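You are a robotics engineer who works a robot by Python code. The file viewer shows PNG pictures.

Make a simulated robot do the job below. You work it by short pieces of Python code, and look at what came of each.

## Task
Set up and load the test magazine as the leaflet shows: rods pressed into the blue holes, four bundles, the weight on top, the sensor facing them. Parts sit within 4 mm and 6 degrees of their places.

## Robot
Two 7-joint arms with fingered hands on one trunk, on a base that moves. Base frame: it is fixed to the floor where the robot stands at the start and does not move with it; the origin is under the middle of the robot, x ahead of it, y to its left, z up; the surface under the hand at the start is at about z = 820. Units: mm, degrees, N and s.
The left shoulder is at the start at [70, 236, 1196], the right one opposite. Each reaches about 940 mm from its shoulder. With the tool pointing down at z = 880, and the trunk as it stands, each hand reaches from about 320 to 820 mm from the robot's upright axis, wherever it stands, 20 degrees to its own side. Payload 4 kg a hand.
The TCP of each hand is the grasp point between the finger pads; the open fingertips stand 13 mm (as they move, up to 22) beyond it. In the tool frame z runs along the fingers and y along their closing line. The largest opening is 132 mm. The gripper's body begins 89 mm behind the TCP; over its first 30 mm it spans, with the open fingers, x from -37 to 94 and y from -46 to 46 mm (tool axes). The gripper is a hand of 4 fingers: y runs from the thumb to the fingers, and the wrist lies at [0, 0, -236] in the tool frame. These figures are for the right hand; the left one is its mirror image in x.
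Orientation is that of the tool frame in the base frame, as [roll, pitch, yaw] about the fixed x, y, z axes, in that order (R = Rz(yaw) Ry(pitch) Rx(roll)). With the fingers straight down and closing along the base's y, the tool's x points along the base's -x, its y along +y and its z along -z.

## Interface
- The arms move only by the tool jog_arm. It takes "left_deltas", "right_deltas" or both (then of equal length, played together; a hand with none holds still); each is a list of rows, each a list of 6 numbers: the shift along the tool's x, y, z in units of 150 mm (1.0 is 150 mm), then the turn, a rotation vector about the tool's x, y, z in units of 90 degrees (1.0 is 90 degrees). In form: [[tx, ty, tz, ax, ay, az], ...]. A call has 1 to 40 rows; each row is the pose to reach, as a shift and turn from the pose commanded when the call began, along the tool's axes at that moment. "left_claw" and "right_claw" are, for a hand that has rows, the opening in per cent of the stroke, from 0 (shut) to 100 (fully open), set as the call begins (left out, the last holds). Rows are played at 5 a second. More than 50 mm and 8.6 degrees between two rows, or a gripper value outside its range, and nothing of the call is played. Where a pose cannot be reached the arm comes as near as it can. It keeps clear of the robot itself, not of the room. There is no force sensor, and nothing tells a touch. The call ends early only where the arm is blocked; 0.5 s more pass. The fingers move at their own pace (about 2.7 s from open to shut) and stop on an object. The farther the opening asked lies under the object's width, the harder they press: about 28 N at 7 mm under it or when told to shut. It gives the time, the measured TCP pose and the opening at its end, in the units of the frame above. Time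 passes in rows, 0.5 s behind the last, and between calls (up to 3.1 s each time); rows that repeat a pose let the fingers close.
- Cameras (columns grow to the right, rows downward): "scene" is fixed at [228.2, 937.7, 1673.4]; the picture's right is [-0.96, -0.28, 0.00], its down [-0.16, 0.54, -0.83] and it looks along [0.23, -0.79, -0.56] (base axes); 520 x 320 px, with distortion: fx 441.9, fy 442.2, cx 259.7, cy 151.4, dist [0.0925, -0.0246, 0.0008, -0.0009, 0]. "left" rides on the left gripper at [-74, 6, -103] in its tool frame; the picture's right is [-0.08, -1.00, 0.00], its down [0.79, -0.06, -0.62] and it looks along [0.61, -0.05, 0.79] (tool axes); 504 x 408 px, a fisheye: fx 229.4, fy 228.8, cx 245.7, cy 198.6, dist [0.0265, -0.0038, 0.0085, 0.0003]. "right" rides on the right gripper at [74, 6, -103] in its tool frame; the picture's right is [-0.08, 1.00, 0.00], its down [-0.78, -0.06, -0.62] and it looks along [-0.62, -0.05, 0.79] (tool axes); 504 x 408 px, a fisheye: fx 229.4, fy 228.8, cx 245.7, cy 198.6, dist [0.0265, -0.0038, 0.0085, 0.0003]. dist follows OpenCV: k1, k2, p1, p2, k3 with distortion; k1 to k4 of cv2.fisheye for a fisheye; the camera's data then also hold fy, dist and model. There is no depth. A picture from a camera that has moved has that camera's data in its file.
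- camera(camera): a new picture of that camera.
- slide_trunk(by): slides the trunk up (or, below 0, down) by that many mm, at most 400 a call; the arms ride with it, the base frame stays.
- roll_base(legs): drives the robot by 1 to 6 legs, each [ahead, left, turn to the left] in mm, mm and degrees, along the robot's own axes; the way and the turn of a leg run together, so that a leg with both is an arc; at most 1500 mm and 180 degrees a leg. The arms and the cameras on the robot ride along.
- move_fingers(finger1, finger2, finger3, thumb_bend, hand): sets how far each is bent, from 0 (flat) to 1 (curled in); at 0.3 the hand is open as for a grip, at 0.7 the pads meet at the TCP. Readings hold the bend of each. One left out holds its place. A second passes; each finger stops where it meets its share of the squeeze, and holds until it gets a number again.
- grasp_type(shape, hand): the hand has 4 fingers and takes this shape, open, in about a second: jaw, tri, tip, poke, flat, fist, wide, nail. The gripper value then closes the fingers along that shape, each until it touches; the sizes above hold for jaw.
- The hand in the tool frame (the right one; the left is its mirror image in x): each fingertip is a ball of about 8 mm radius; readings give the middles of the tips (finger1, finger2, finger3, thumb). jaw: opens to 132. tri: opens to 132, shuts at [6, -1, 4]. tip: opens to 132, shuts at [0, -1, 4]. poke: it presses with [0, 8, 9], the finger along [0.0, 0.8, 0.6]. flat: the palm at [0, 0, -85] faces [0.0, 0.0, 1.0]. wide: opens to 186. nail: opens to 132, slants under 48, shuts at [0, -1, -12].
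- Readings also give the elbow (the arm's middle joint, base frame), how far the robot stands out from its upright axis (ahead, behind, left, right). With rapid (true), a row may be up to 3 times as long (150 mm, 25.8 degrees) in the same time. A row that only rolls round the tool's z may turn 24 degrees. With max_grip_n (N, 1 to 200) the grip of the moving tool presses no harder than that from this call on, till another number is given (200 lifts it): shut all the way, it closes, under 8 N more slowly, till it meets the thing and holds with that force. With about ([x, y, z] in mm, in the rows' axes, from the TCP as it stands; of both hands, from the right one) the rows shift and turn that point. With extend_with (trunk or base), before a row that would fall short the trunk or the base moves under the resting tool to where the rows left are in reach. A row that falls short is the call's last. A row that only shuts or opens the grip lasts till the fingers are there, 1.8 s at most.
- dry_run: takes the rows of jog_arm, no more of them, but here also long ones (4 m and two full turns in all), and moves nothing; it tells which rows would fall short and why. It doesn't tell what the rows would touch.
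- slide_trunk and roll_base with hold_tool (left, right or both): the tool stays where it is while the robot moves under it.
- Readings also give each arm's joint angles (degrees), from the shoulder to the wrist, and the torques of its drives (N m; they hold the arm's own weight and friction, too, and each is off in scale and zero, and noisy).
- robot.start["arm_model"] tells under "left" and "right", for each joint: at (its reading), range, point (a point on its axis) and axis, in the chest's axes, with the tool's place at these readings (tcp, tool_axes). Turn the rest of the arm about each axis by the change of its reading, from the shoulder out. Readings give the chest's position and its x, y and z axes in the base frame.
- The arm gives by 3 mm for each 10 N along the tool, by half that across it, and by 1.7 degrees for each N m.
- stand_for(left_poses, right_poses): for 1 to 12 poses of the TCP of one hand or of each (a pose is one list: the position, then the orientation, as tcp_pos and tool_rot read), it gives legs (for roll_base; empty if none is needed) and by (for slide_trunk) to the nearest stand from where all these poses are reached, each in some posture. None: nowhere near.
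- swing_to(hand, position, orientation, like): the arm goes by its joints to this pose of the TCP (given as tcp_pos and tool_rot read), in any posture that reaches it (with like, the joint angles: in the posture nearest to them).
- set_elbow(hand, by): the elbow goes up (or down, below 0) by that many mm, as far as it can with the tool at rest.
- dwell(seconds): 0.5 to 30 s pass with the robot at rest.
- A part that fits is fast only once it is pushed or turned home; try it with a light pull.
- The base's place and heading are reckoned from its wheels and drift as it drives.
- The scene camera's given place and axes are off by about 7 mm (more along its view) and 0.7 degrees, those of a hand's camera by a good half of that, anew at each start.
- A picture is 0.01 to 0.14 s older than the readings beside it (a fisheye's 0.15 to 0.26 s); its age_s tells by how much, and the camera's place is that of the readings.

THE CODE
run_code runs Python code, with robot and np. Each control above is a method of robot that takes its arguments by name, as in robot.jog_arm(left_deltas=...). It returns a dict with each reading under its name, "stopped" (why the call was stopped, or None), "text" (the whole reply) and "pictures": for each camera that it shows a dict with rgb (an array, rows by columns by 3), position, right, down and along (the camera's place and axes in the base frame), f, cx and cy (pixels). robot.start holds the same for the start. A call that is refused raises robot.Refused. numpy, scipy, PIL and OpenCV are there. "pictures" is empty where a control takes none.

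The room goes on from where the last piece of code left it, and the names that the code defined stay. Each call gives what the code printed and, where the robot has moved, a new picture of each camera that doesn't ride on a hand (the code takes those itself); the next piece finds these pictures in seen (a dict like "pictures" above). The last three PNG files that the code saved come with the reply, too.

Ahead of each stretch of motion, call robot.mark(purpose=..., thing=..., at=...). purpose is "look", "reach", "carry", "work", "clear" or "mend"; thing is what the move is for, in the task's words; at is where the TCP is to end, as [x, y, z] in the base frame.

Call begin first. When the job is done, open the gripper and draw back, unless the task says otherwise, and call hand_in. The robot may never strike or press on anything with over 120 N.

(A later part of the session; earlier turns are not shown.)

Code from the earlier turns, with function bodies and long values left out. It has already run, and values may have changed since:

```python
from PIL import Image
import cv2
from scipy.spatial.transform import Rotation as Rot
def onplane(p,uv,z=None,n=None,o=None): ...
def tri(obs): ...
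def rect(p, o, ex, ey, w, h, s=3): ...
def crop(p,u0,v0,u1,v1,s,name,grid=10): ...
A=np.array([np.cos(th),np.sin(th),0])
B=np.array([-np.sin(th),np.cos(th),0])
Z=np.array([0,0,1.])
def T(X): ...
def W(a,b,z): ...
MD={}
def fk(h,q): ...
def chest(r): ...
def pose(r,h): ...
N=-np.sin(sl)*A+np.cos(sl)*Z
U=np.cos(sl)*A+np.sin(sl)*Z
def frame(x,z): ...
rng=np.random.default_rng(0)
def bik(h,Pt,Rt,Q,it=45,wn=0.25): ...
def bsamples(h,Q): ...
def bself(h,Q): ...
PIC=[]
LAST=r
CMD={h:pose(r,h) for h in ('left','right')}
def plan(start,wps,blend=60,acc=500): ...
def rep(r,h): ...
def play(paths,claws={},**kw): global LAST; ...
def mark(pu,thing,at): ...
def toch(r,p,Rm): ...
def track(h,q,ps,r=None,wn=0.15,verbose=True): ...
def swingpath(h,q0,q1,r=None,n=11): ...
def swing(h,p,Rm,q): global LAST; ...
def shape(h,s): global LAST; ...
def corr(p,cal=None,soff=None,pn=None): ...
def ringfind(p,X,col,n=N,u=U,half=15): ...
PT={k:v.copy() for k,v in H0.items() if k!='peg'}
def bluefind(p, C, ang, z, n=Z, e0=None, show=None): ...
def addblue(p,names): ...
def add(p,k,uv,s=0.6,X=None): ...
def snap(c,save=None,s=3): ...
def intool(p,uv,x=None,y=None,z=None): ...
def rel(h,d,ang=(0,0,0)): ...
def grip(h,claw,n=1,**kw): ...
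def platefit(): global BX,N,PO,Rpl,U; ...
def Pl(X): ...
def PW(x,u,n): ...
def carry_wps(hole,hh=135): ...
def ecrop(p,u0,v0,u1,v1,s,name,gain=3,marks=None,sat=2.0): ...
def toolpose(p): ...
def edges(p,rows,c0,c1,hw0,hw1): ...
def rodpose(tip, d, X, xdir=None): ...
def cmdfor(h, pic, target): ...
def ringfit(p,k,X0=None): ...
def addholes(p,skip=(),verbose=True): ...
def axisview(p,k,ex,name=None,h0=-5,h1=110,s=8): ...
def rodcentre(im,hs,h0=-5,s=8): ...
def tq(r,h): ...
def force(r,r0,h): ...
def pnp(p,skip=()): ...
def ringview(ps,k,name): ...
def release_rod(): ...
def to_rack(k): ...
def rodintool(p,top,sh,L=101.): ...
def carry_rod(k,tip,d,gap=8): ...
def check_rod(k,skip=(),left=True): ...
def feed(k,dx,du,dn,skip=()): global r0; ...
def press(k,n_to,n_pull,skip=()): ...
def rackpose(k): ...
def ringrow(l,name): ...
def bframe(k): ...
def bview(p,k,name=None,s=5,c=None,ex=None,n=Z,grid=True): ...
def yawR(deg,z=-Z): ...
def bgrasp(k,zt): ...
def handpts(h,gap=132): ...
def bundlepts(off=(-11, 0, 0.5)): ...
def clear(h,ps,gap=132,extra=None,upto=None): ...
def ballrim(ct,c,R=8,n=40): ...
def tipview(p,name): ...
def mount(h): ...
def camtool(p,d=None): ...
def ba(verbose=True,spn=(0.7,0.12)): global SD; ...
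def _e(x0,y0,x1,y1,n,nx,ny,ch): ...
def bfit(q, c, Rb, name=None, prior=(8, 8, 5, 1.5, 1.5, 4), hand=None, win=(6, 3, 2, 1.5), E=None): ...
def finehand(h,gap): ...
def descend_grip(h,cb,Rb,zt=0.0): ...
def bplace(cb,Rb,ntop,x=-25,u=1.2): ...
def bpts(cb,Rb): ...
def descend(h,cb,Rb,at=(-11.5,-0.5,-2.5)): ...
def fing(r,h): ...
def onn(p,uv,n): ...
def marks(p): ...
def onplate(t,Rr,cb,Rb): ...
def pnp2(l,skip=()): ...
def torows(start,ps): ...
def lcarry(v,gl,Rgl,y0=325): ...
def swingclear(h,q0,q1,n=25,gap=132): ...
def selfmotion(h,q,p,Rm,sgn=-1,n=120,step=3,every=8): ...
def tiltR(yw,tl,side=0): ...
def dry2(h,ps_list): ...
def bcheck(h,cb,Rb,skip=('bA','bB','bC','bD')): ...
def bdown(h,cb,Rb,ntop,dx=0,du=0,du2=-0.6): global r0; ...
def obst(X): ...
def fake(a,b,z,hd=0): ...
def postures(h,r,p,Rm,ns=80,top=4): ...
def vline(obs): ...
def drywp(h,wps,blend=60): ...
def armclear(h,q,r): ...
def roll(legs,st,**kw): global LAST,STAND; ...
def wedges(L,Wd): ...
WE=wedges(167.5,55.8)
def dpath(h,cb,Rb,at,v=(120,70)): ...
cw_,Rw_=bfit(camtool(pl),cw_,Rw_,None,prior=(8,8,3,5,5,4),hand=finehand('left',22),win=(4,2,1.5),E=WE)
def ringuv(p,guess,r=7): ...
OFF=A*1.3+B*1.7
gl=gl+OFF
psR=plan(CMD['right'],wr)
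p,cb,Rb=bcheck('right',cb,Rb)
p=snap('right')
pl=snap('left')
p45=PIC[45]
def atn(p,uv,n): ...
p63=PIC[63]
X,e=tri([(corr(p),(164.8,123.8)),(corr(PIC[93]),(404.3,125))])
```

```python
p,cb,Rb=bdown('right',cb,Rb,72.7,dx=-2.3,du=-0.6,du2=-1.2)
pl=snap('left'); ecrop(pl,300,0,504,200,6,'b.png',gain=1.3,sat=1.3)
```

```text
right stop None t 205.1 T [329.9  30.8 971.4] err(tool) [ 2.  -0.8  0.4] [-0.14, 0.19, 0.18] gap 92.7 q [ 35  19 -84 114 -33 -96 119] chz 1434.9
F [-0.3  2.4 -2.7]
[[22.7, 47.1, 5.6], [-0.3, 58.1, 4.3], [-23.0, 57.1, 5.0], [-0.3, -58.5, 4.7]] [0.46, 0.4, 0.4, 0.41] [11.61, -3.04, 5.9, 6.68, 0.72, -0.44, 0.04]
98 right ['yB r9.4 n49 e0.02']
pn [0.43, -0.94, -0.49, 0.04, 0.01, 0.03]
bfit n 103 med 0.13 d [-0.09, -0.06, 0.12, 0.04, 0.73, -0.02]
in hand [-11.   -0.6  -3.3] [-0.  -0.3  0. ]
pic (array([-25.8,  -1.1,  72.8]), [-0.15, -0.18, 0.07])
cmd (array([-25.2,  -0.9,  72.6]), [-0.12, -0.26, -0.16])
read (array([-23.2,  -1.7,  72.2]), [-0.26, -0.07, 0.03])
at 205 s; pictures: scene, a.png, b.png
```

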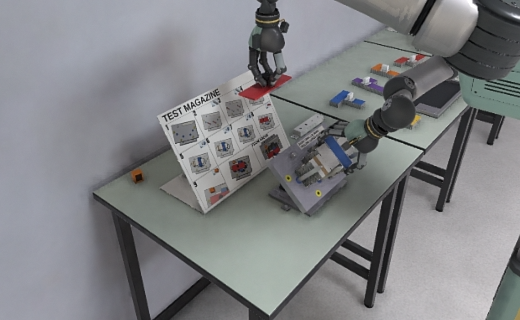

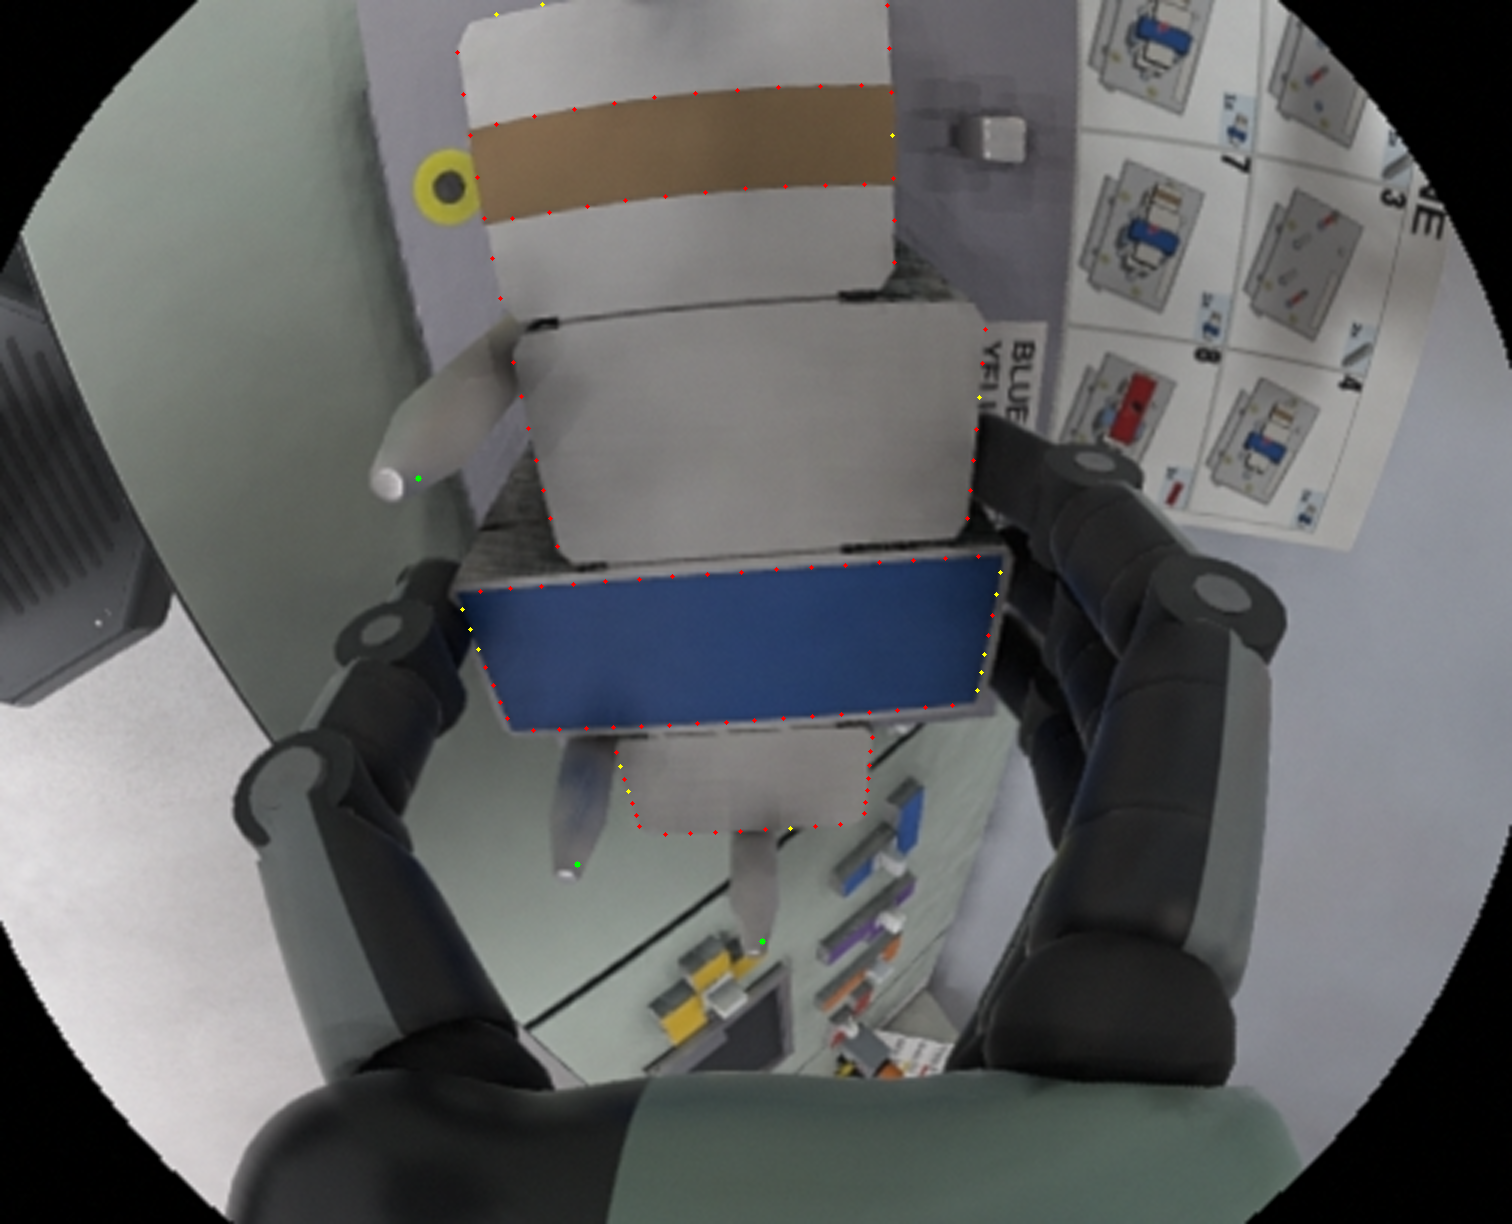

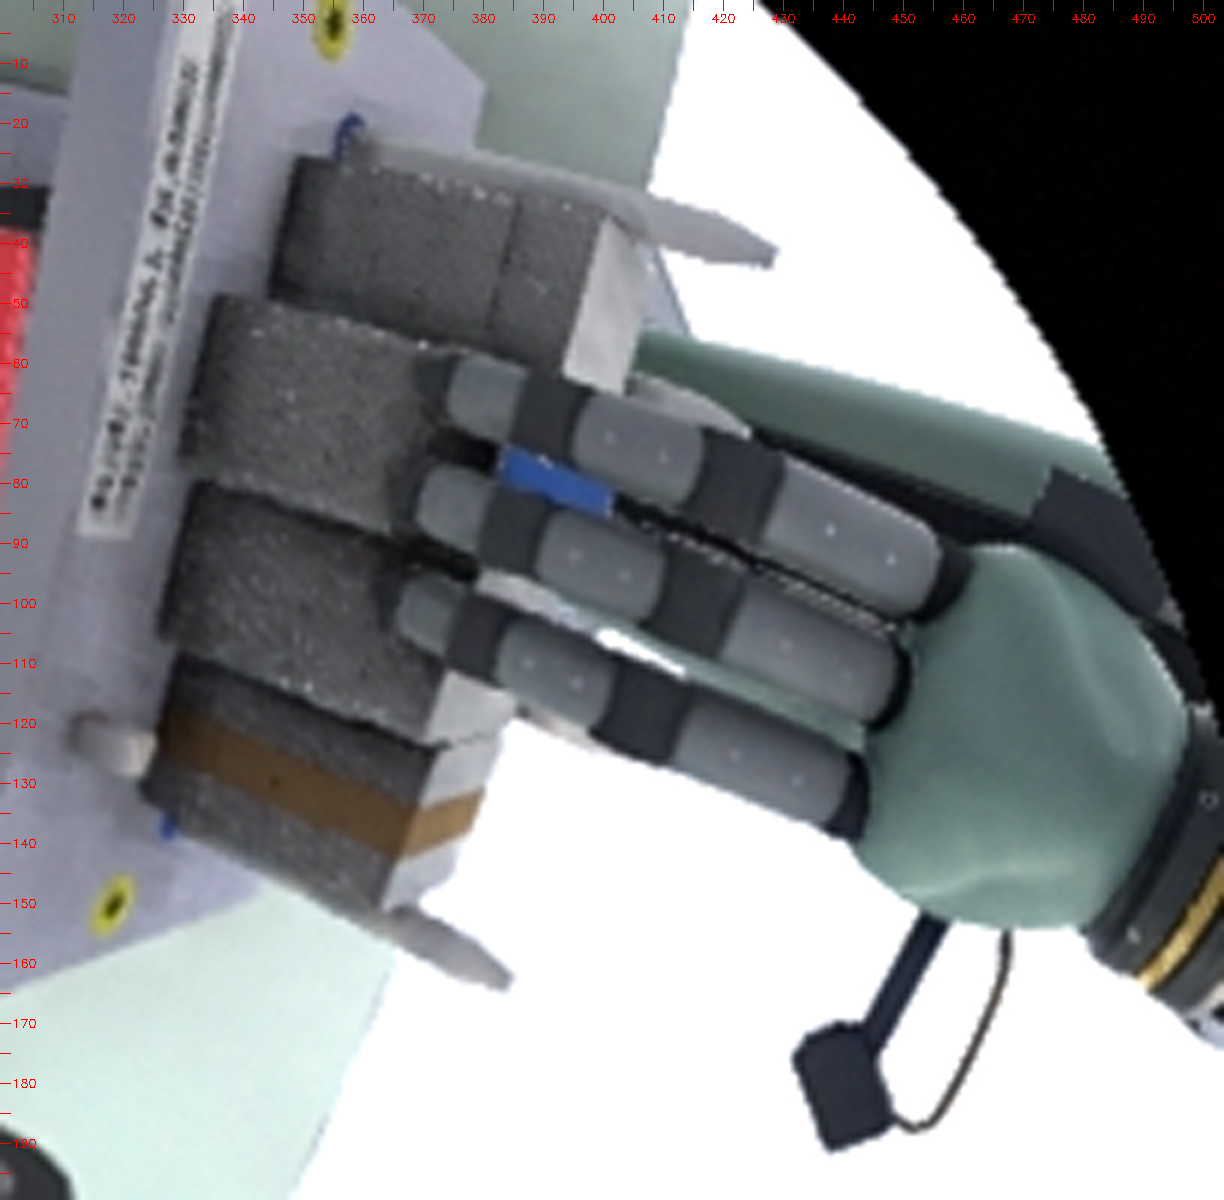

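```python
SC=W(834.5,338.8,853.6); RS=yawR(166.3)
gS=SC-Z*4
for a_,b_,hd,zc in [(200,50,45,1436),(215,60,45,1436),(215,60,55,1436),(215,60,35,1436),(230,60,60,1436),(215,60,45,1380),(230,60,60,1380)]:
    f=fake(a_,b_,zc,hd); print(a_,b_,hd,zc)
    postures('right',f,gS,RS,top=1); postures('right',f,gS+Z*300,RS,top=1)
print(MD['right']['rng'])
```

```text
200 50 45 1436
[ 50   8 -18  21 -47 -61  17] margin 19 leaf 30 elbow [ 645  102 1240]
[ 107   23 -123   65  -72   25  100] margin 11 leaf 264 elbow [ 717   79 1520]
215 60 45 1436
[  69   10 -117   29  -56   14   87] margin 27 leaf 60 elbow [ 681  141 1304]
[ 108   25 -123   71  -71   23  103] margin 12 leaf 264 elbow [ 738   73 1526]
215 60 55 1436
[  67   32 -104   51  -57    1   89] margin 26 leaf 63 elbow [ 740  118 1313]
[ 111   43 -121   83  -75   17  106] margin 8 leaf 264 elbow [ 772   64 1519]
215 60 35 1436
[ 50  -5 -11  19 -16 -69 -14] margin 17 leaf 1 elbow [ 616  100 1239]
[ 106    6 -126   56  -69   32   98] margin 14 leaf 264 elbow [ 690   87 1517]
230 60 60 1436
[  70   41 -111   63  -52    1   98] margin 31 leaf 63 elbow [ 776  120 1333]
[-51 136  31  95 -57  24 117] margin 10 leaf 264 elbow [ 774   78 1580]
215 60 45 1380
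[  76   18 -113   46  -60    9   91] margin 23 leaf 61 elbow [ 718  113 1292]
[ 114   24 -124   71  -74   28  102] margin 9 leaf 264 elbow [ 727   70 1503]
230 60 60 1380
[  76   46 -109   72  -58    0  100] margin 25 leaf 63 elbow [ 792  100 1309]
[-45 136  31  94 -63  29 115] margin 10 leaf 264 elbow [ 763   67 1549]
[[ -66.  170.]
 [ -23.  147.]
 [-147.  147.]
 [   2.  144.]
 [ -84.   84.]
 [-115.  115.]
 [-172.  172.]]
at 205 s; pictures: none, as the robot has not moved
```

```python
crop(PIC[63],400,20,504,220,6,'a.png'); crop(PIC[96],0,50,104,250,6,'b.png')
s=snap('scene'); ecrop(s,100,150,520,320,3,'c.png',gain=1.5,sat=1)
print([ (i,p['cam'],p['stand']) for i,p in enumerate(PIC) if p['cam']=='scene' or i<8])
```

```text
[(0, 'right', 0), (1, 'left', 0), (2, 'scene', 0), (3, 'left', 1), (4, 'right', 1), (5, 'right', 1), (6, 'right', 1), (7, 'right', 1), (64, 'scene', 1), (100, 'scene', 3)]
at 205 s; pictures: a.png, b.png, c.png
```

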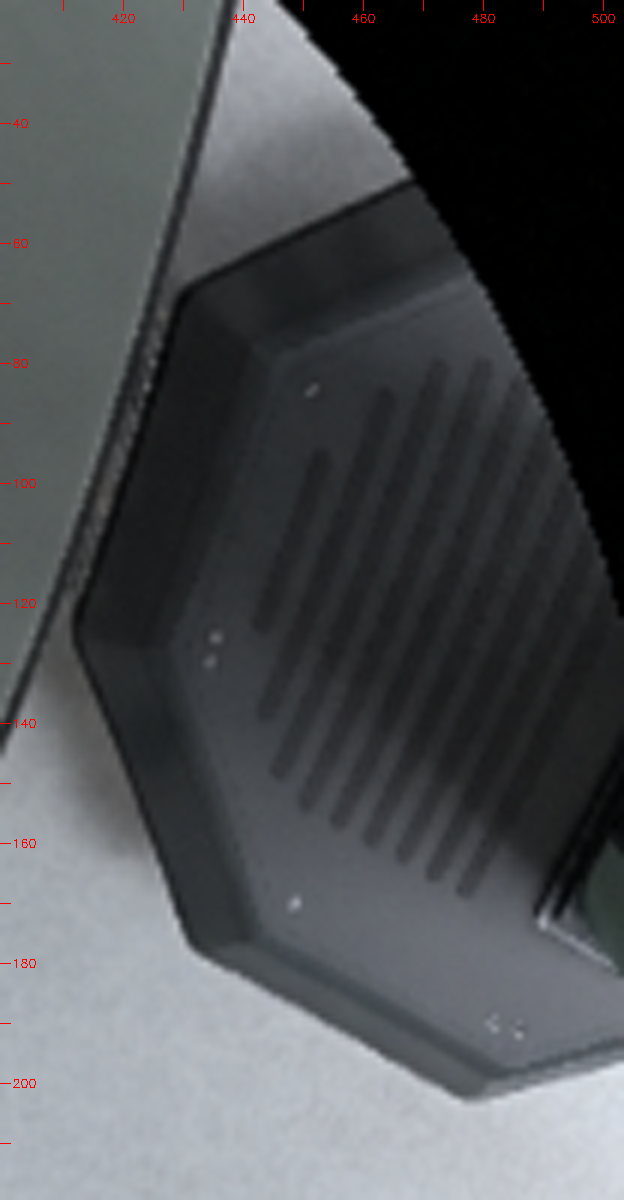

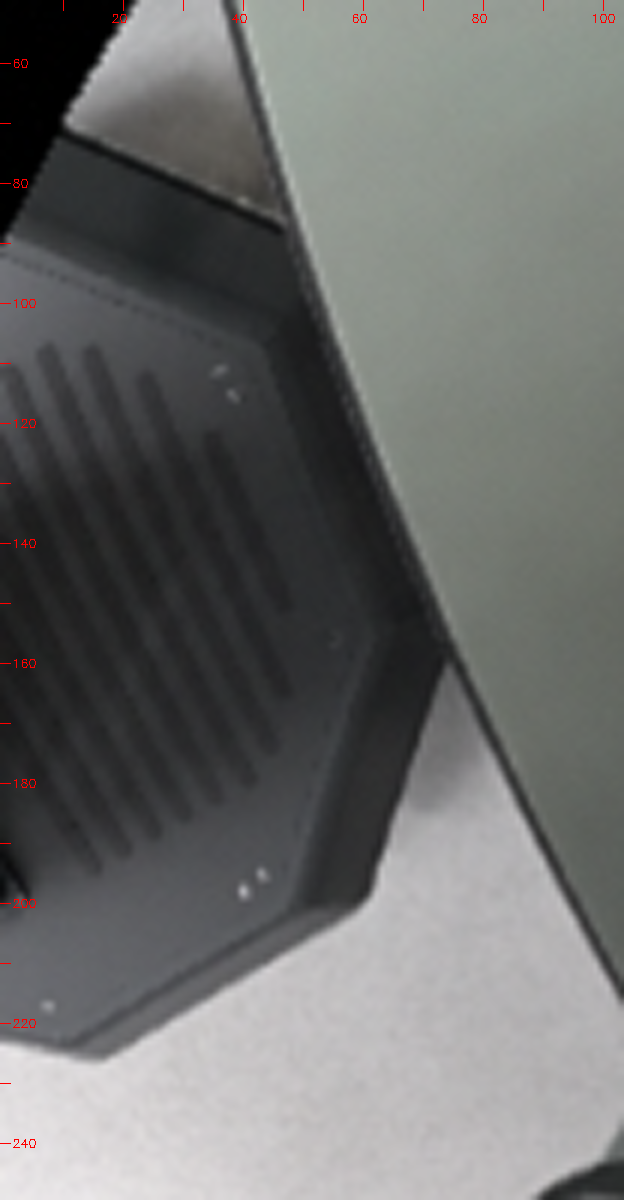

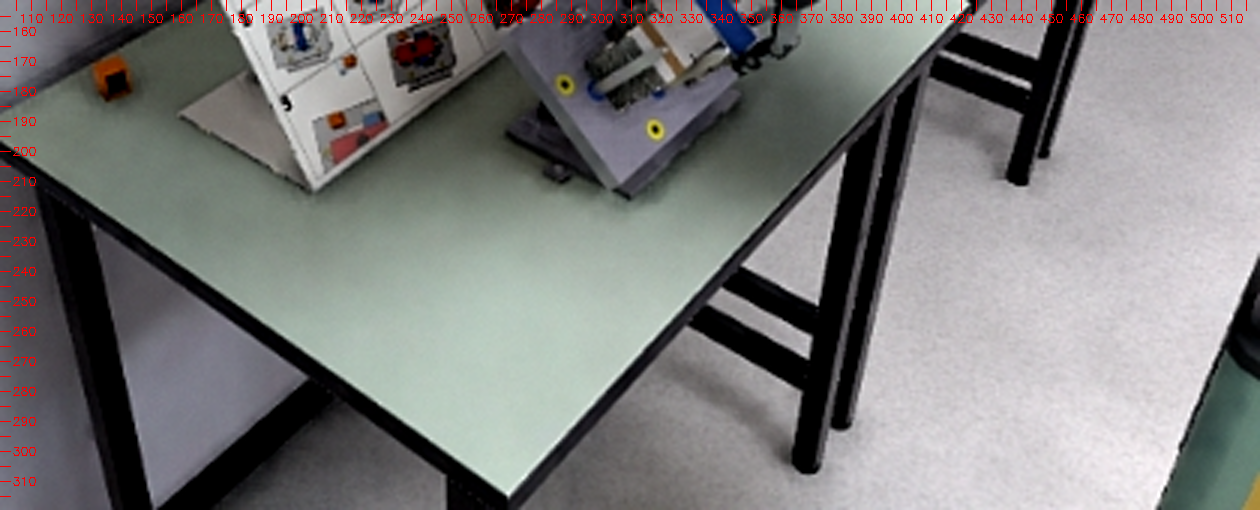

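```python
q=corr(PIC[63])
for z in (50,100,150,200,250):
    V=np.array([T(onplane(q,uv,z=z))[:2]-np.array([-81,-1]) for uv in [(430,67),(411.5,125),(431,177.5),(478,203)]]); print(z,V.round().tolist(),np.linalg.norm(V,axis=1).round())
q=corr(PIC[96])
for z in (100,150,200,250):
    V=np.array([T(onplane(q,uv,z=z))[:2]-np.array([-80,-4]) for uv in [(74,158),(61,200.5),(16,226)]]); print(z,V.round().tolist(),np.linalg.norm(V,axis=1).round())
q=corr(s)
for uv in [(363.5,305.5),(370,307),(373.5,305),(376.5,292),(383,291.5)]: print('foot',T(onplane(q,uv,z=0)))
for uv in [(268.5,314),(91.5,193),(422,150)]: print('top',T(onplane(q,uv,z=820)))
```

```text
50 [[265.0, -122.0], [263.0, 134.0], [89.0, 310.0], [-170.0, 307.0]] [291. 296. 323. 351.]
100 [[266.0, -118.0], [265.0, 126.0], [99.0, 294.0], [-148.0, 291.0]] [291. 294. 310. 326.]
150 [[268.0, -114.0], [267.0, 117.0], [109.0, 277.0], [-126.0, 274.0]] [292. 292. 298. 302.]
200 [[270.0, -111.0], [269.0, 109.0], [119.0, 260.0], [-103.0, 258.0]] [292. 290. 286. 278.]
250 [[272.0, -107.0], [271.0, 101.0], [129.0, 244.0], [-81.0, 241.0]] [292. 289. 276. 254.]
100 [[236.0, -156.0], [101.0, -296.0], [-142.0, -293.0]] [283. 313. 326.]
150 [[240.0, -143.0], [112.0, -276.0], [-119.0, -273.0]] [279. 298. 298.]
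200 [[244.0, -129.0], [123.0, -255.0], [-95.0, -253.0]] [276. 283. 270.]
250 [[248.0, -116.0], [134.0, -235.0], [-72.0, -232.0]] [274. 270. 243.]
foot [ 290.6 -310.4   -0. ]
foot [ 265.4 -321.7    0. ]
foot [ 258.4 -340.7    0. ]
foot [ 279.5 -411.8    0. ]
foot [ 258.4 -433.1    0. ]
top [222.6 459.7 820. ]
top [887.  462.9 820. ]
top [ 217.8 -371.6  820. ]
at 205 s; pictures: none, as the robot has not moved
```

```python
ims=[]
for i,(a0,b0) in ((66,(-81,-1)),(65,(-81,-1))):
    q=corr(PIC[i]); im=rect(q,W(a0-100,b0+250,1100),-B,-Z,500,700,s=1); im=np.ascontiguousarray(im)
    for b_ in range(-200,201,50): cv2.line(im,(250-b_,0),(250-b_,12),(255,0,0),1); cv2.putText(im,str(b_),(250-b_-12,24),0,0.35,(255,0,0),1)
    for z in range(500,1100,100): cv2.putText(im,str(z),(0,1100-z),0,0.35,(255,0,0),1)
    ims.append(im)
Image.fromarray(np.hstack(ims)).save('a.png')
print(PIC[65]['cam'],T(corr(PIC[65])['position']),T(corr(PIC[66])['position']))
q=corr(s)
for uv in [(484,319),(497,287),(509,263),(519,236)]:
    print([T(onplane(q,uv,n=A,o=W(-78-d,0,0))).round().tolist() for d in (100,130)])
```

```text
right [ 615.8 -304.1 1122.2] [ 532.6   32.8 1262.6]
[[-178.0, 2527.0, 3393.0], [-208.0, 4282.0, 5312.0]]
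[[-178.0, 2415.0, 3076.0], [-208.0, 4045.0, 4643.0]]
[[-178.0, 2704.0, 3191.0], [-208.0, 4657.0, 4886.0]]
[[-178.0, 2383.0, 2782.0], [-208.0, 3979.0, 4022.0]]
at 205 s; pictures: a.png
```

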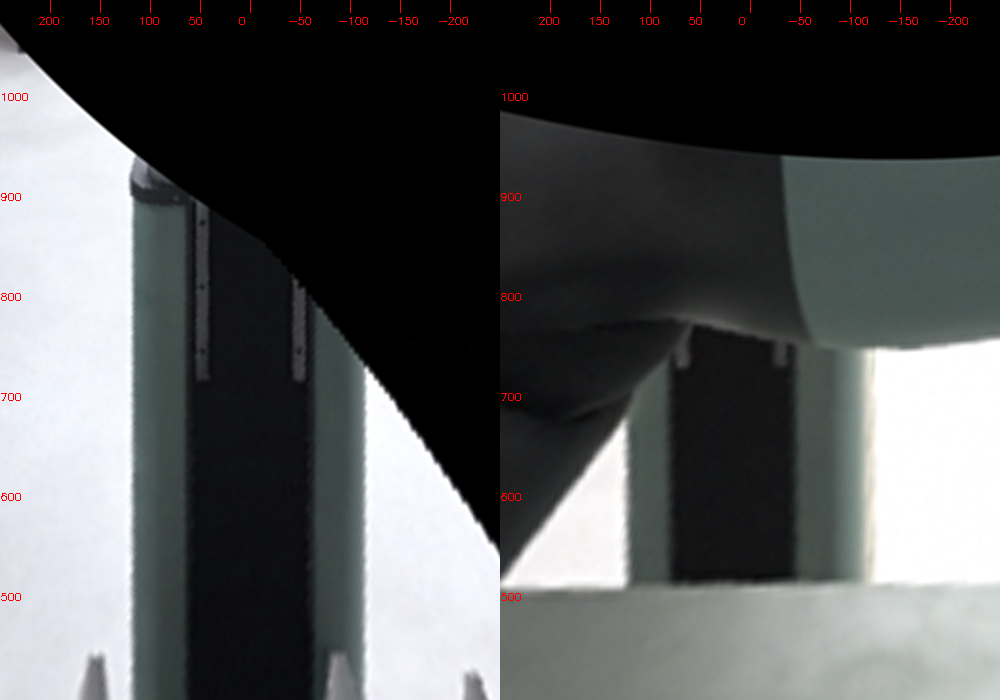

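```python
PEG=PW(62.5,64.2,0); RP=frame(-U,-N); gP=PEG+N*29
def post2(h,f,p,Rm,top=2,ns=160):
    c,Rb_=chest(f); pc,Rc2=toch(f,p,Rm); lo,hi=MD[h]['rng'].T
    Q,e=bik(h,np.tile(pc,(ns,1)),np.tile(Rc2,(ns,1,1)),rng.uniform(lo*0.9,hi*0.9,(ns,7)),wn=0.05)
    Q=Q[e<2]
    if not len(Q): print('  none'); return
    m=np.minimum(Q-lo,hi-Q).min(1); sf=bself(h,Q); Ps,rs=bsamples(h,Q); d=obst(Ps[:,:15]@Rb_.T+c); dm=np.min([(d[k]-rs[:15]).min(1) for k in ('leaf','plate','rods','table')],0)
    sc=np.minimum(np.minimum(m,dm/1.5),sf/2); out=[]
    for i in np.argsort(-sc):
        if all(np.abs(Q[i]-o).max()>35 for o in out):
            out.append(Q[i]); print('  ',Q[i].astype(int),'margin',int(m[i]),'obst',int(dm[i]),'self',int(sf[i]),'elbow',T(Rb_@fk(h,Q[i])[2][3]+c).astype(int))
        if len(out)==top: break
    return out
for a_,b_,hd,zc in [(140,80,55,1436),(140,80,55,1390),(160,75,45,1390),(125,90,65,1436)]:
    f=fake(a_+3,b_+4,zc,hd); print(a_,b_,hd,zc)
    post2('right',f,gS,RS); print('  hi'); post2('right',f,gS+Z*300,RS,top=1); print('  place'); post2('right',f,gP,RP); post2('right',f,gP+N*60,RP,top=1)
for a_,b_,hd,zc in [(-78,-2,0,1436),(-40,60,20,1436),(0,80,40,1436)]:
    f=fake(a_+3,b_+4,zc,hd); print(a_,b_,hd,zc,'place'); post2('right',f,gP,RP); post2('right',f,gP+N*60,RP,top=1)
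```

```text
140 80 55 1436
   [  67   27 -110   28  -56   15   78] margin 26 obst 61 self 216 elbow [ 650  168 1302]
   [ 46  25 -17  24 -59 -53  25] margin 22 obst 36 self 199 elbow [ 633  130 1242]
  hi
   [ 109   44 -123   69  -76   19   92] margin 7 obst 264 self 256 elbow [ 703   87 1509]
  place
   [-58 -11 -44 135  79  -8 -99] margin 4 obst 129 self -52 elbow [ 140 -167 1241]
   [ -64  -13  -55  139   82    2 -103] margin 1 obst 186 self -52 elbow [ 118 -172 1276]
140 80 55 1390
   [  76   34 -118   46  -55   15   87] margin 28 obst 60 self 240 elbow [ 682  142 1306]
   [ 64  34 -82  36 -69  -6  67] margin 14 obst 62 self 231 elbow [ 672  132 1265]
  hi
   [ 119   40 -135   71  -73   28   94] margin 10 obst 264 self 244 elbow [ 689   90 1509]
  place
   [ -61  -14  -50  143   81   -3 -108] margin 0 obst 129 self -52 elbow [ 122 -163 1215]
  none
160 75 45 1390
   [  74   13 -121   27  -58   22   83] margin 25 obst 56 self 199 elbow [ 645  154 1283]
   [ 56  14 -26  20 -62 -55  30] margin 18 obst 29 self 187 elbow [ 639  120 1228]
  hi
   [ 114   23 -132   62  -71   33   95] margin 12 obst 264 self 216 elbow [ 676   93 1506]
  place
   [ -59  -13  -55  139   80   -2 -113] margin 3 obst 129 self -52 elbow [ 104 -156 1205]
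   [ -64  -14  -68  142   83    9 -115] margin 0 obst 186 self -52 elbow [  87 -165 1239]
125 90 65 1436
   [  67   48 -112   47  -49   13   86] margin 34 obst 61 self 257 elbow [ 682  162 1330]
   [ 53  47 -76  39 -63  -4  66] margin 20 obst 63 self 248 elbow [ 671  148 1292]
  hi
   [-46 127  18  82 -58  28 100] margin 19 obst 264 self 263 elbow [ 687  105 1566]
  place
   [-63 -10 -39 138  80 -10 -91] margin 2 obst 129 self -52 elbow [ 169 -170 1261]
  none
-78 -2 0 1436 place
   [ 39   8 -86  98   2 -90  -5] margin 24 obst 125 self 129 elbow [ 214 -252 1169]
   [ 40   6 -94  96  37 -90 -33] margin 24 obst 121 self 125 elbow [ 218 -239 1171]
   [  39    8  -85  108    0 -100   -4] margin 14 obst 159 self 129 elbow [ 215 -251 1169]
-40 60 20 1436 place
   [ 38  36 -90 123   2 -99  13] margin 15 obst 126 self 155 elbow [ 343 -240 1205]
   [  53   32 -113  122   37 -100   -2] margin 14 obst 123 self 155 elbow [ 388 -203 1245]
   [  39   34  -91  131    3 -109   13] margin 5 obst 154 self 113 elbow [ 346 -229 1203]
0 80 40 1436 place
   [  24   53  -83  136  -14 -107   44] margin 7 obst 129 self 112 elbow [ 448 -188 1228]
   [  54   49 -122  136   17 -107   37] margin 7 obst 129 self 111 elbow [ 509 -116 1280]
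   [ -41  -19  -36  143   79  -23 -133] margin 0 obst 186 self -52 elbow [ -28  -76 1178]
at 205 s; pictures: none, as the robot has not moved
```

```python
hiS=W(477,-444,1150); RhS=yawR(106)
c,Rc_=CMD['right']; up=c+N*80
ok=[]
for v in [(400,-130,1100,90,50),(450,-200,1100,90,60),(480,-250,1100,95,60),(450,-250,1090,100,45),(480,-300,1100,106,60),(450,-250,1080,130,45),(420,-200,1080,120,45),(450,-250,1080,70,45),(400,-250,1090,106,25),(480,-150,1100,110,60)]:
    wr=[(up,Rc_,150,20),(W(*v[:3]),tiltR(v[3],v[4]),240),(hiS,RhS,240)]
    print(v,drywp('right',wr))
pl=snap('left'); cw_,Rw_=bfit(camtool(pl),cw_,Rw_,None,prior=(8,8,3,5,5,4),hand=finehand('left',22),win=(3,2,1.5),E=WE); print(cw_,np.degrees(Rot.from_matrix(Rw_).as_rotvec()))
gw,Rgw=bplace(cw_,Rw_,116,x=0,u=-0.3); gw=gw+OFF; print(T(gw),Pl(gw))
wl=[(gw+N*30+U*25,Rgw,170),(gw,Rgw,80)]; print(drywp('left',wl))
wl=[(W(440,120,1120),tiltR(91,40),170),(gw+N*25+U*20,Rgw,170),(gw,Rgw,80)]; print(drywp('left',wl))
post2('left',LAST,gw,Rgw,top=3); post2('left',LAST,gw-N*40,Rgw,top=3)
```

```text
(400, -130, 1100, 90, 50) (19, 'right hand would fall short: row 14, 15, 16, 17, 18, 19 (row 14: joint 6 at its end (1 is at the shoulder); short by 27.0 mm and 4.0 degrees; another posture of the arm reaches the last pose; with extend_with the robot looks for a place from which the rows are in reach)')
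(450, -200, 1100, 90, 60) (20, 'right hand would fall short: row 10 (row 10: joint 3, 7 at its end (1 is at the shoulder); short by 8.0 mm and 0.0 degrees; another posture of the arm reaches the last pose; with extend_with the robot looks for a place from which the rows are in reach)')
(480, -250, 1100, 95, 60) (21, 'every row is in reach')
(450, -250, 1090, 100, 45) (19, 'right hand would fall short: row 15, 16, 17, 18, 19 (row 15: joint 6 at its end (1 is at the shoulder); short by 18.0 mm and 4.0 degrees; another posture of the arm reaches the last pose; with extend_with the robot looks for a place from which the rows are in reach)')
(480, -300, 1100, 106, 60) (21, 'right hand would fall short: row 10, 11, 12, 13, 14, 15, 16 (row 10: joint 3, 7 at its end (1 is at the shoulder); short by 11.0 mm and 1.0 degrees; another posture of the arm reaches the last pose; with extend_with the robot looks for a place from which the rows are in reach)')
(450, -250, 1080, 130, 45) (21, 'every row is in reach')
(420, -200, 1080, 120, 45) (19, 'right hand would fall short: row 15, 16, 17, 18, 19 (row 15: joint 6 at its end (1 is at the shoulder); short by 27.0 mm and 5.0 degrees; another posture of the arm reaches the last pose; with extend_with the robot looks for a place from which the rows are in reach)')
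(450, -250, 1080, 70, 45) (20, 'every row is in reach')
(400, -250, 1090, 106, 25) (17, 'right hand would fall short: row 12, 13, 14, 15, 16, 17 (row 12: joint 6 at its end (1 is at the shoulder); short by 22.0 mm and 3.0 degrees; another posture of the arm reaches the last pose; with extend_with the robot looks for a place from which the rows are in reach)')
(480, -150, 1100, 110, 60) (21, 'every row is in reach')
bfit n 39 med 0.12 d [0.08, 0.01, 0.25, -2.2, 0.11, -0.16]
[ 0.6  3.8 16.5] [ 0.7  0.4 -0.3]
[ 288.    44.5 1018.2] [  1.3  -3.3 131.7]
(14, 'left hand would fall short: row 5, 6, 7, 8, 9, 10, 11, 12, 13, 14 (row 5: joint 5, 7 at its end (1 is at the shoulder); short by 22.0 mm and 3.0 degrees; no clear posture reaches the last pose from here; it does with the base -71.0 mm ahead and -71.0 to the left; with extend_with the robot looks for a place from which the rows are in reach)')
(16, 'left hand would fall short: row 6, 7, 8, 9, 10, 11, 12, 13, 14, 15, 16 (row 6: joint 5, 7 at its end (1 is at the shoulder); short by 7.0 mm and 3.0 degrees; no clear posture reaches the last pose from here; it does with the base -71.0 mm ahead and -71.0 to the left; with extend_with the robot looks for a place from which the rows are in reach)')
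   [  14   26  -62  132  -58 -103  121] margin 11 obst 196 self 86 elbow [  87  364 1124]
   [  70   19 -135  133   42 -101   90] margin 10 obst 198 self 86 elbow [ 299  330 1299]
   [  37   33  -91  133  -20 -100  110] margin 10 obst 200 self 86 elbow [ 179  399 1190]
   [ 25  28 -72 125 -57 -96 130] margin 18 obst 170 self 126 elbow [ 139  376 1151]
   [  62   25 -126  126   35  -94   86] margin 17 obst 168 self 126 elbow [ 269  362 1265]
   [ 44  32 -97 127 -15 -93 111] margin 16 obst 170 self 126 elbow [ 203  399 1209]
at 205 s; pictures: scene
```

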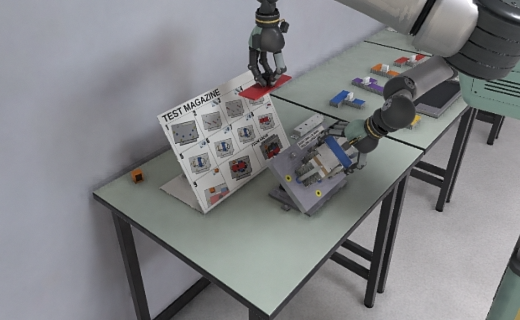

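```python
wr=[(up,Rc_,150,20),(W(480,-250,1100),tiltR(95,60),240),(hiS,RhS,240)]
psR=plan(CMD['right'],wr); clear('right',psR[3:],121); print([Pl(p_).round().tolist() for p_,_ in psR[:8]])
o=clear('right',psR[3:],121)
if o['hand']['rods'][0]>8:
    mark('clear','fourth bundle',hiS)
    r=play({'right':[CMD['right']]*3+psR},{'right':92})
    print(T(np.array(r['right_elbow'])))
    pl=snap('left'); ecrop(pl,300,0,504,200,6,'b.png',gain=1.3,sat=1.3)
```

```text
18 {'hand': {'plate': (83, 4), 'rods': (5, 2), 'leaf': (233, 6), 'table': (159, 0), 'wall': (331, 15)}}
[[-14.0, -0.0, 79.0], [-14.0, -0.0, 105.0], [-14.0, -0.0, 134.0], [-34.0, 14.0, 144.0], [-69.0, 39.0, 134.0], [-103.0, 64.0, 124.0], [-138.0, 89.0, 114.0], [-173.0, 113.0, 104.0]]
18 {'hand': {'plate': (83, 4), 'rods': (5, 2), 'leaf': (233, 6), 'table': (159, 0), 'wall': (331, 15)}}
at 205 s; pictures: none, as the robot has not moved
```

```python
done=False
for v in [(480,-250,1100,95,60),(480,-260,1110,95,60),(450,-260,1090,130,45),(450,-260,1090,70,45),(490,-240,1110,100,62)]:
    wr=[(c+N*88,Rc_,150,20),(c+N*88-BX*110+U*75,Rc_,240,40),(W(*v[:3]),tiltR(v[3],v[4]),240),(hiS,RhS,240)]
    psR=plan(CMD['right'],wr); o=clear('right',psR[3:],121); t_=dry2('right',psR); print(v,t_[:90])
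    if o['hand']['rods'][0]>15 and t_.startswith('every'): done=True; break
if done:
    mark('clear','fourth bundle',hiS)
    r=play({'right':[CMD['right']]*3+psR},{'right':92})
    print(T(np.array(r['right_elbow'])))
    pl=snap('left'); ecrop(pl,300,0,504,200,6,'b.png',gain=1.3,sat=1.3)
```

```text
18 {'hand': {'plate': (110, 5), 'rods': (41, 2), 'leaf': (236, 7), 'table': (168, 0), 'wall': (331, 15)}}
(480, -250, 1100, 95, 60) every row is in reach
right stop None t 213.6 T [ 474.4 -444.3 1148.8] err(tool) [ 0.5 -2.6  1.2] [0.1, 0.1, 0.1] gap 120.6 q [ 116   55 -126   85  -77   15  101] chz 1434.0
[ 195.4 -508.2 1513.5]
at 214 s; pictures: scene, b.png
```

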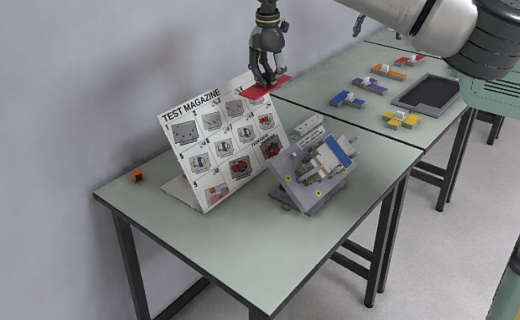

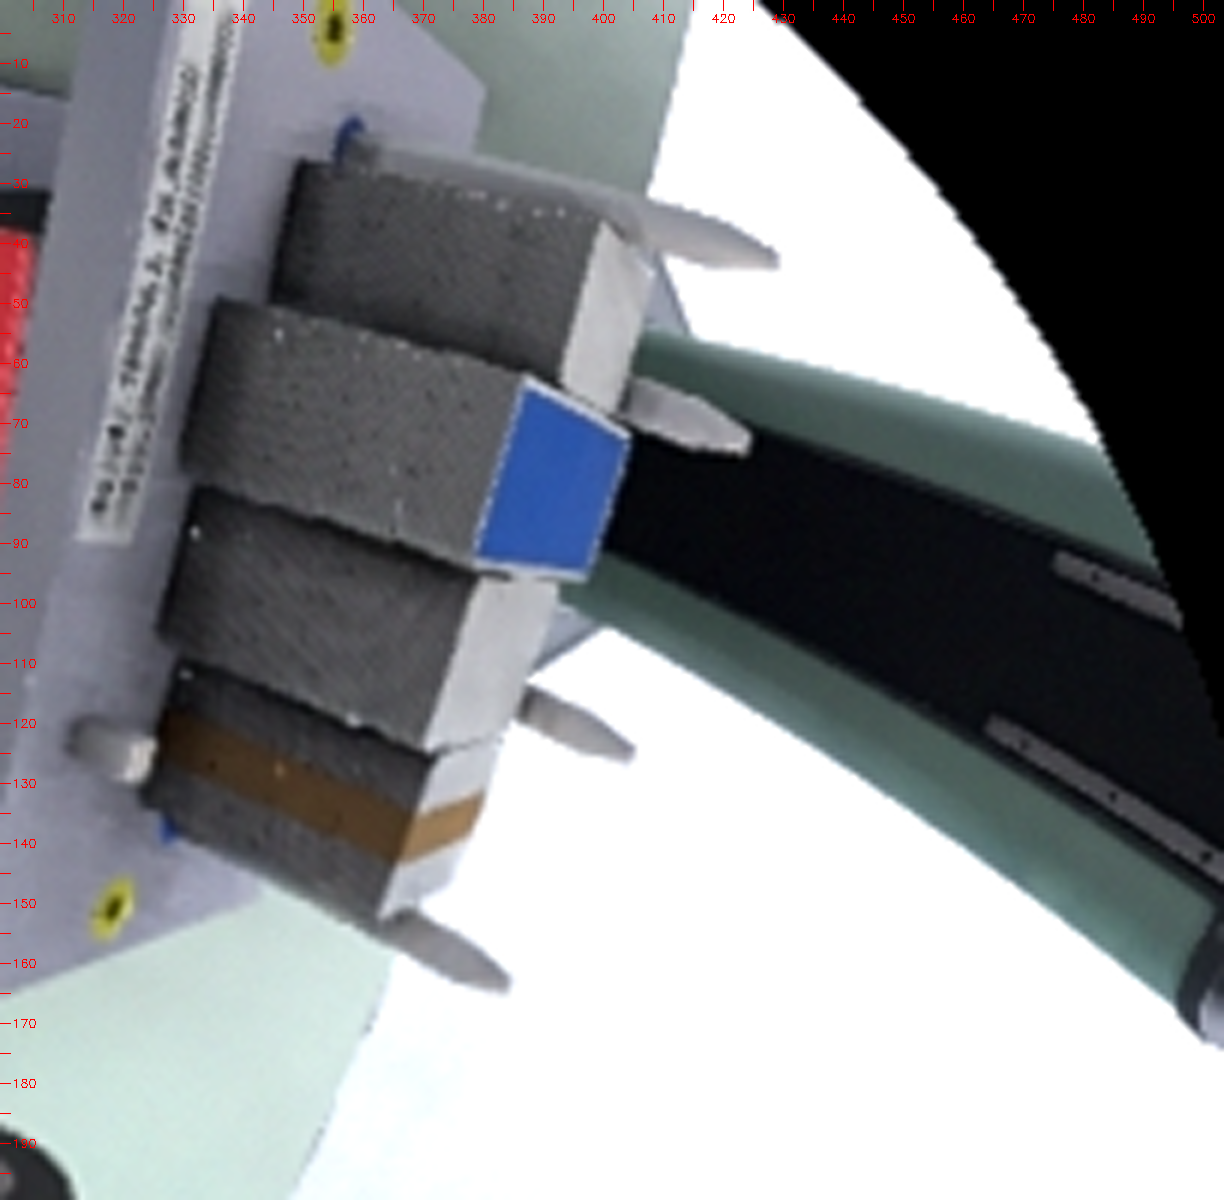

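```python
wp=np.array([[x,y,z] for x in np.linspace(-84,84,15) for y in (-28,0,28) for z in (0,5)])
good=[]
for v in [None,(440,120,1120,91,40),(470,130,1110,91,45),(480,150,1100,91,50),(480,150,1100,91,60),(430,170,1075,91,45),(500,100,1100,91,45),(450,200,1080,70,45),(480,100,1080,91,40),(500,150,1060,91,40),(520,120,1100,91,50),(450,120,1080,60,40)]:
    wl=([(W(*v[:3]),tiltR(v[3],v[4]),170)] if v else [])+[(gw+N*22+U*25,Rgw,170),(gw,Rgw,80)]
    n_,t_=drywp('left',wl); print(v,n_,t_[:140])
    if t_.startswith('every'): good.append(v); clear('left',plan(CMD['left'],wl),26,wp@Rw_.T+cw_)
```

```text
None 14 left hand would fall short: row 5, 6, 7, 8, 9, 10, 11, 12, 13, 14 (row 5: joint 5, 7 at its end (1 is at the shoulder); short by 18.0 mm and
(440, 120, 1120, 91, 40) 16 left hand would fall short: row 6, 7, 8, 9, 10, 11, 12, 13, 14, 15, 16 (row 6: joint 5, 7 at its end (1 is at the shoulder); short by 7.0 mm
(470, 130, 1110, 91, 45) 17 left hand would fall short: row 8, 9, 10, 11, 12, 13, 14, 15, 16, 17 (row 8: joint 5, 7 at its end (1 is at the shoulder); short by 7.0 mm a
(480, 150, 1100, 91, 50) 19 left hand would fall short: row 11, 12, 13, 14, 15, 16, 17, 18, 19 (row 11: joint 5, 7 at its end (1 is at the shoulder); short by 29.0 mm a
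(480, 150, 1100, 91, 60) 21 every row is in reach
21 {'hand': {'plate': (76, 11), 'rods': (27, 20), 'leaf': (170, 0), 'table': (170, 20), 'wall': (311, 0)}, 'load': {'plate': (71, 12), 'rods': (9, 20), 'leaf': (166, 0), 'table': (166, 20), 'wall': (333, 0)}}
(430, 170, 1075, 91, 45) 17 left hand would fall short: row 10, 11, 12, 13, 14, 15, 16, 17 (row 10: joint 5, 7 at its end (1 is at the shoulder); short by 32.0 mm and 2
(500, 100, 1100, 91, 45) 18 left hand would fall short: row 9, 10, 11, 12, 13, 14, 15, 16, 17, 18 (row 9: joint 5, 7 at its end (1 is at the shoulder); short by 10.0 mm
(450, 200, 1080, 70, 45) 20 left hand would fall short: row 13, 14, 15, 16, 17, 18, 19, 20 (row 13: joint 5, 7 at its end (1 is at the shoulder); short by 31.0 mm and 3
(480, 100, 1080, 91, 40) 16 left hand would fall short: row 8, 9, 10, 11, 12, 13, 14, 15, 16 (row 8: joint 5, 7 at its end (1 is at the shoulder); short by 12.0 mm and 
(500, 150, 1060, 91, 40) 18 left hand would fall short: row 11, 12, 13, 14, 15, 16, 17, 18 (row 11: joint 5, 7 at its end (1 is at the shoulder); short by 27.0 mm and 0
(520, 120, 1100, 91, 50) 19 left hand would fall short: row 11, 12, 13, 14, 15, 16, 17, 18, 19 (row 11: joint 5, 7 at its end (1 is at the shoulder); short by 23.0 mm a
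(450, 120, 1080, 60, 40) 19 left hand would fall short: row 11, 12, 13, 14, 15, 16, 17, 18, 19 (row 11: joint 5, 7 at its end (1 is at the shoulder); short by 6.0 mm an
at 214 s; pictures: scene
```

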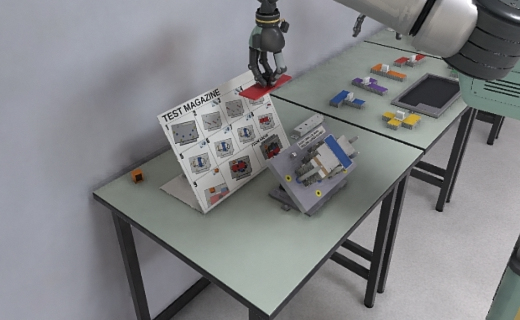

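```python
res=[]
for a_,b_,z_ in [(480,150,1100),(450,200,1100),(500,200,1080),(420,150,1110)]:
    for yw,tl,sd in [(91,52,0),(91,56,0),(70,50,0),(50,45,0),(91,45,15),(91,45,-15),(110,50,0)]:
        wl=[(W(a_,b_,z_),tiltR(yw,tl,sd),170),(gw+N*22+U*25,Rgw,170),(gw,Rgw,80)]
        n_,t_=drywp('left',wl)
        if t_.startswith('every'): print((a_,b_,z_,yw,tl,sd),n_)
```

```text
(450, 200, 1100, 91, 56, 0) 20
(500, 200, 1080, 91, 56, 0) 21
at 214 s; pictures: scene
```

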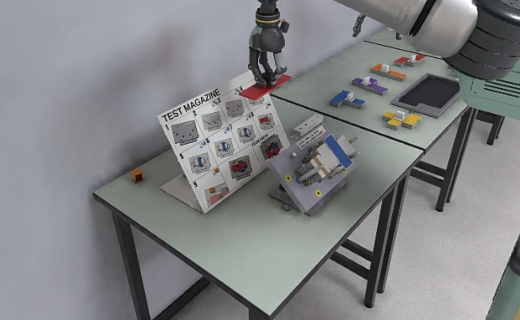

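```python
wl=[(W(455,190,1100),tiltR(91,59),150),(gw+N*22+U*25,Rgw,150),(gw,Rgw,80)]
psL=plan(CMD['left'],wl); t_=dry2('left',psL); print(len(psL),t_); clear('left',psL,26,wp@Rw_.T+cw_); clear('left',psL[:-3],26,wp@Rw_.T+cw_)
def wcheck(cw_,Rw_,skip=('bA','bB','bC','bD')):
    p=snap('left'); pnp2(p,skip); c2,R2=bfit(camtool(p),cw_,Rw_,'a.png',prior=(8,8,3,5,5,4),hand=finehand('left',22),win=(4,2,1.5),E=WE); print('in hand',c2,np.degrees(Rot.from_matrix(R2).as_rotvec()))
    print('pic',onplate(*toolpose(p),c2,R2)); print('cmd',onplate(*CMD['left'],c2,R2)); print('read',onplate(*pose(LAST,'left'),c2,R2)); return p,c2,R2
if t_.startswith('every'):
    mark('carry','weight',gw-N*39)
    r=play({'left':psL+[psL[-1]]*2}); fing(r,'left')
    p,cw_,Rw_=wcheck(cw_,Rw_)
```

```text
23 every row is in reach
23 {'hand': {'plate': (82, 12), 'rods': (27, 22), 'leaf': (170, 0), 'table': (170, 22), 'wall': (312, 0)}, 'load': {'plate': (77, 13), 'rods': (9, 22), 'leaf': (167, 0), 'table': (166, 22), 'wall': (333, 0)}}
20 {'hand': {'plate': (82, 12), 'rods': (51, 16), 'leaf': (170, 0), 'table': (206, 19), 'wall': (312, 0)}, 'load': {'plate': (77, 13), 'rods': (27, 19), 'leaf': (167, 0), 'table': (201, 19), 'wall': (333, 0)}}
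left stop None t 218.9 T [ 287.4   43.8 1020.4] err(tool) [-0.7  1.1 -2. ] [0.19, -0.21, -0.18] gap 5.5 q [  41   33  -95  134  -14 -100  108] chz 1434.4
[[-22.9, -7.3, -0.3], [-0.5, 15.8, 5.1], [22.5, -7.3, -0.1], [0.4, -15.4, 4.4]] [0.77, 0.65, 0.77, 0.66] [11.79, 2.47, 5.63, 7.72, 0.69, -0.23, 0.0]
103 left ['yB r9.4 n44 e0.04', 'yC r9.3 n48 e0.04', 'yD r9.3 n44 e0.03']
pn [0.01, -0.13, -1.01, 0.07, -0.06, 0.09]
bfit n 40 med 0.16 d [-0.26, -0.95, -0.27, -1.94, 0.06, -0.57]
in hand [ 0.3  2.8 16.3] [-1.2  0.4 -0.9]
pic (array([ -1.6,   0. , 117.5]), [-1.71, -0.17, -0.54])
cmd (array([  1.5,  -0.3, 115.4]), [-1.94, 0.06, -0.57])
read (array([  0.7,   0.7, 117.5]), [-1.74, -0.15, -0.75])
at 219 s; pictures: scene, a.png
```

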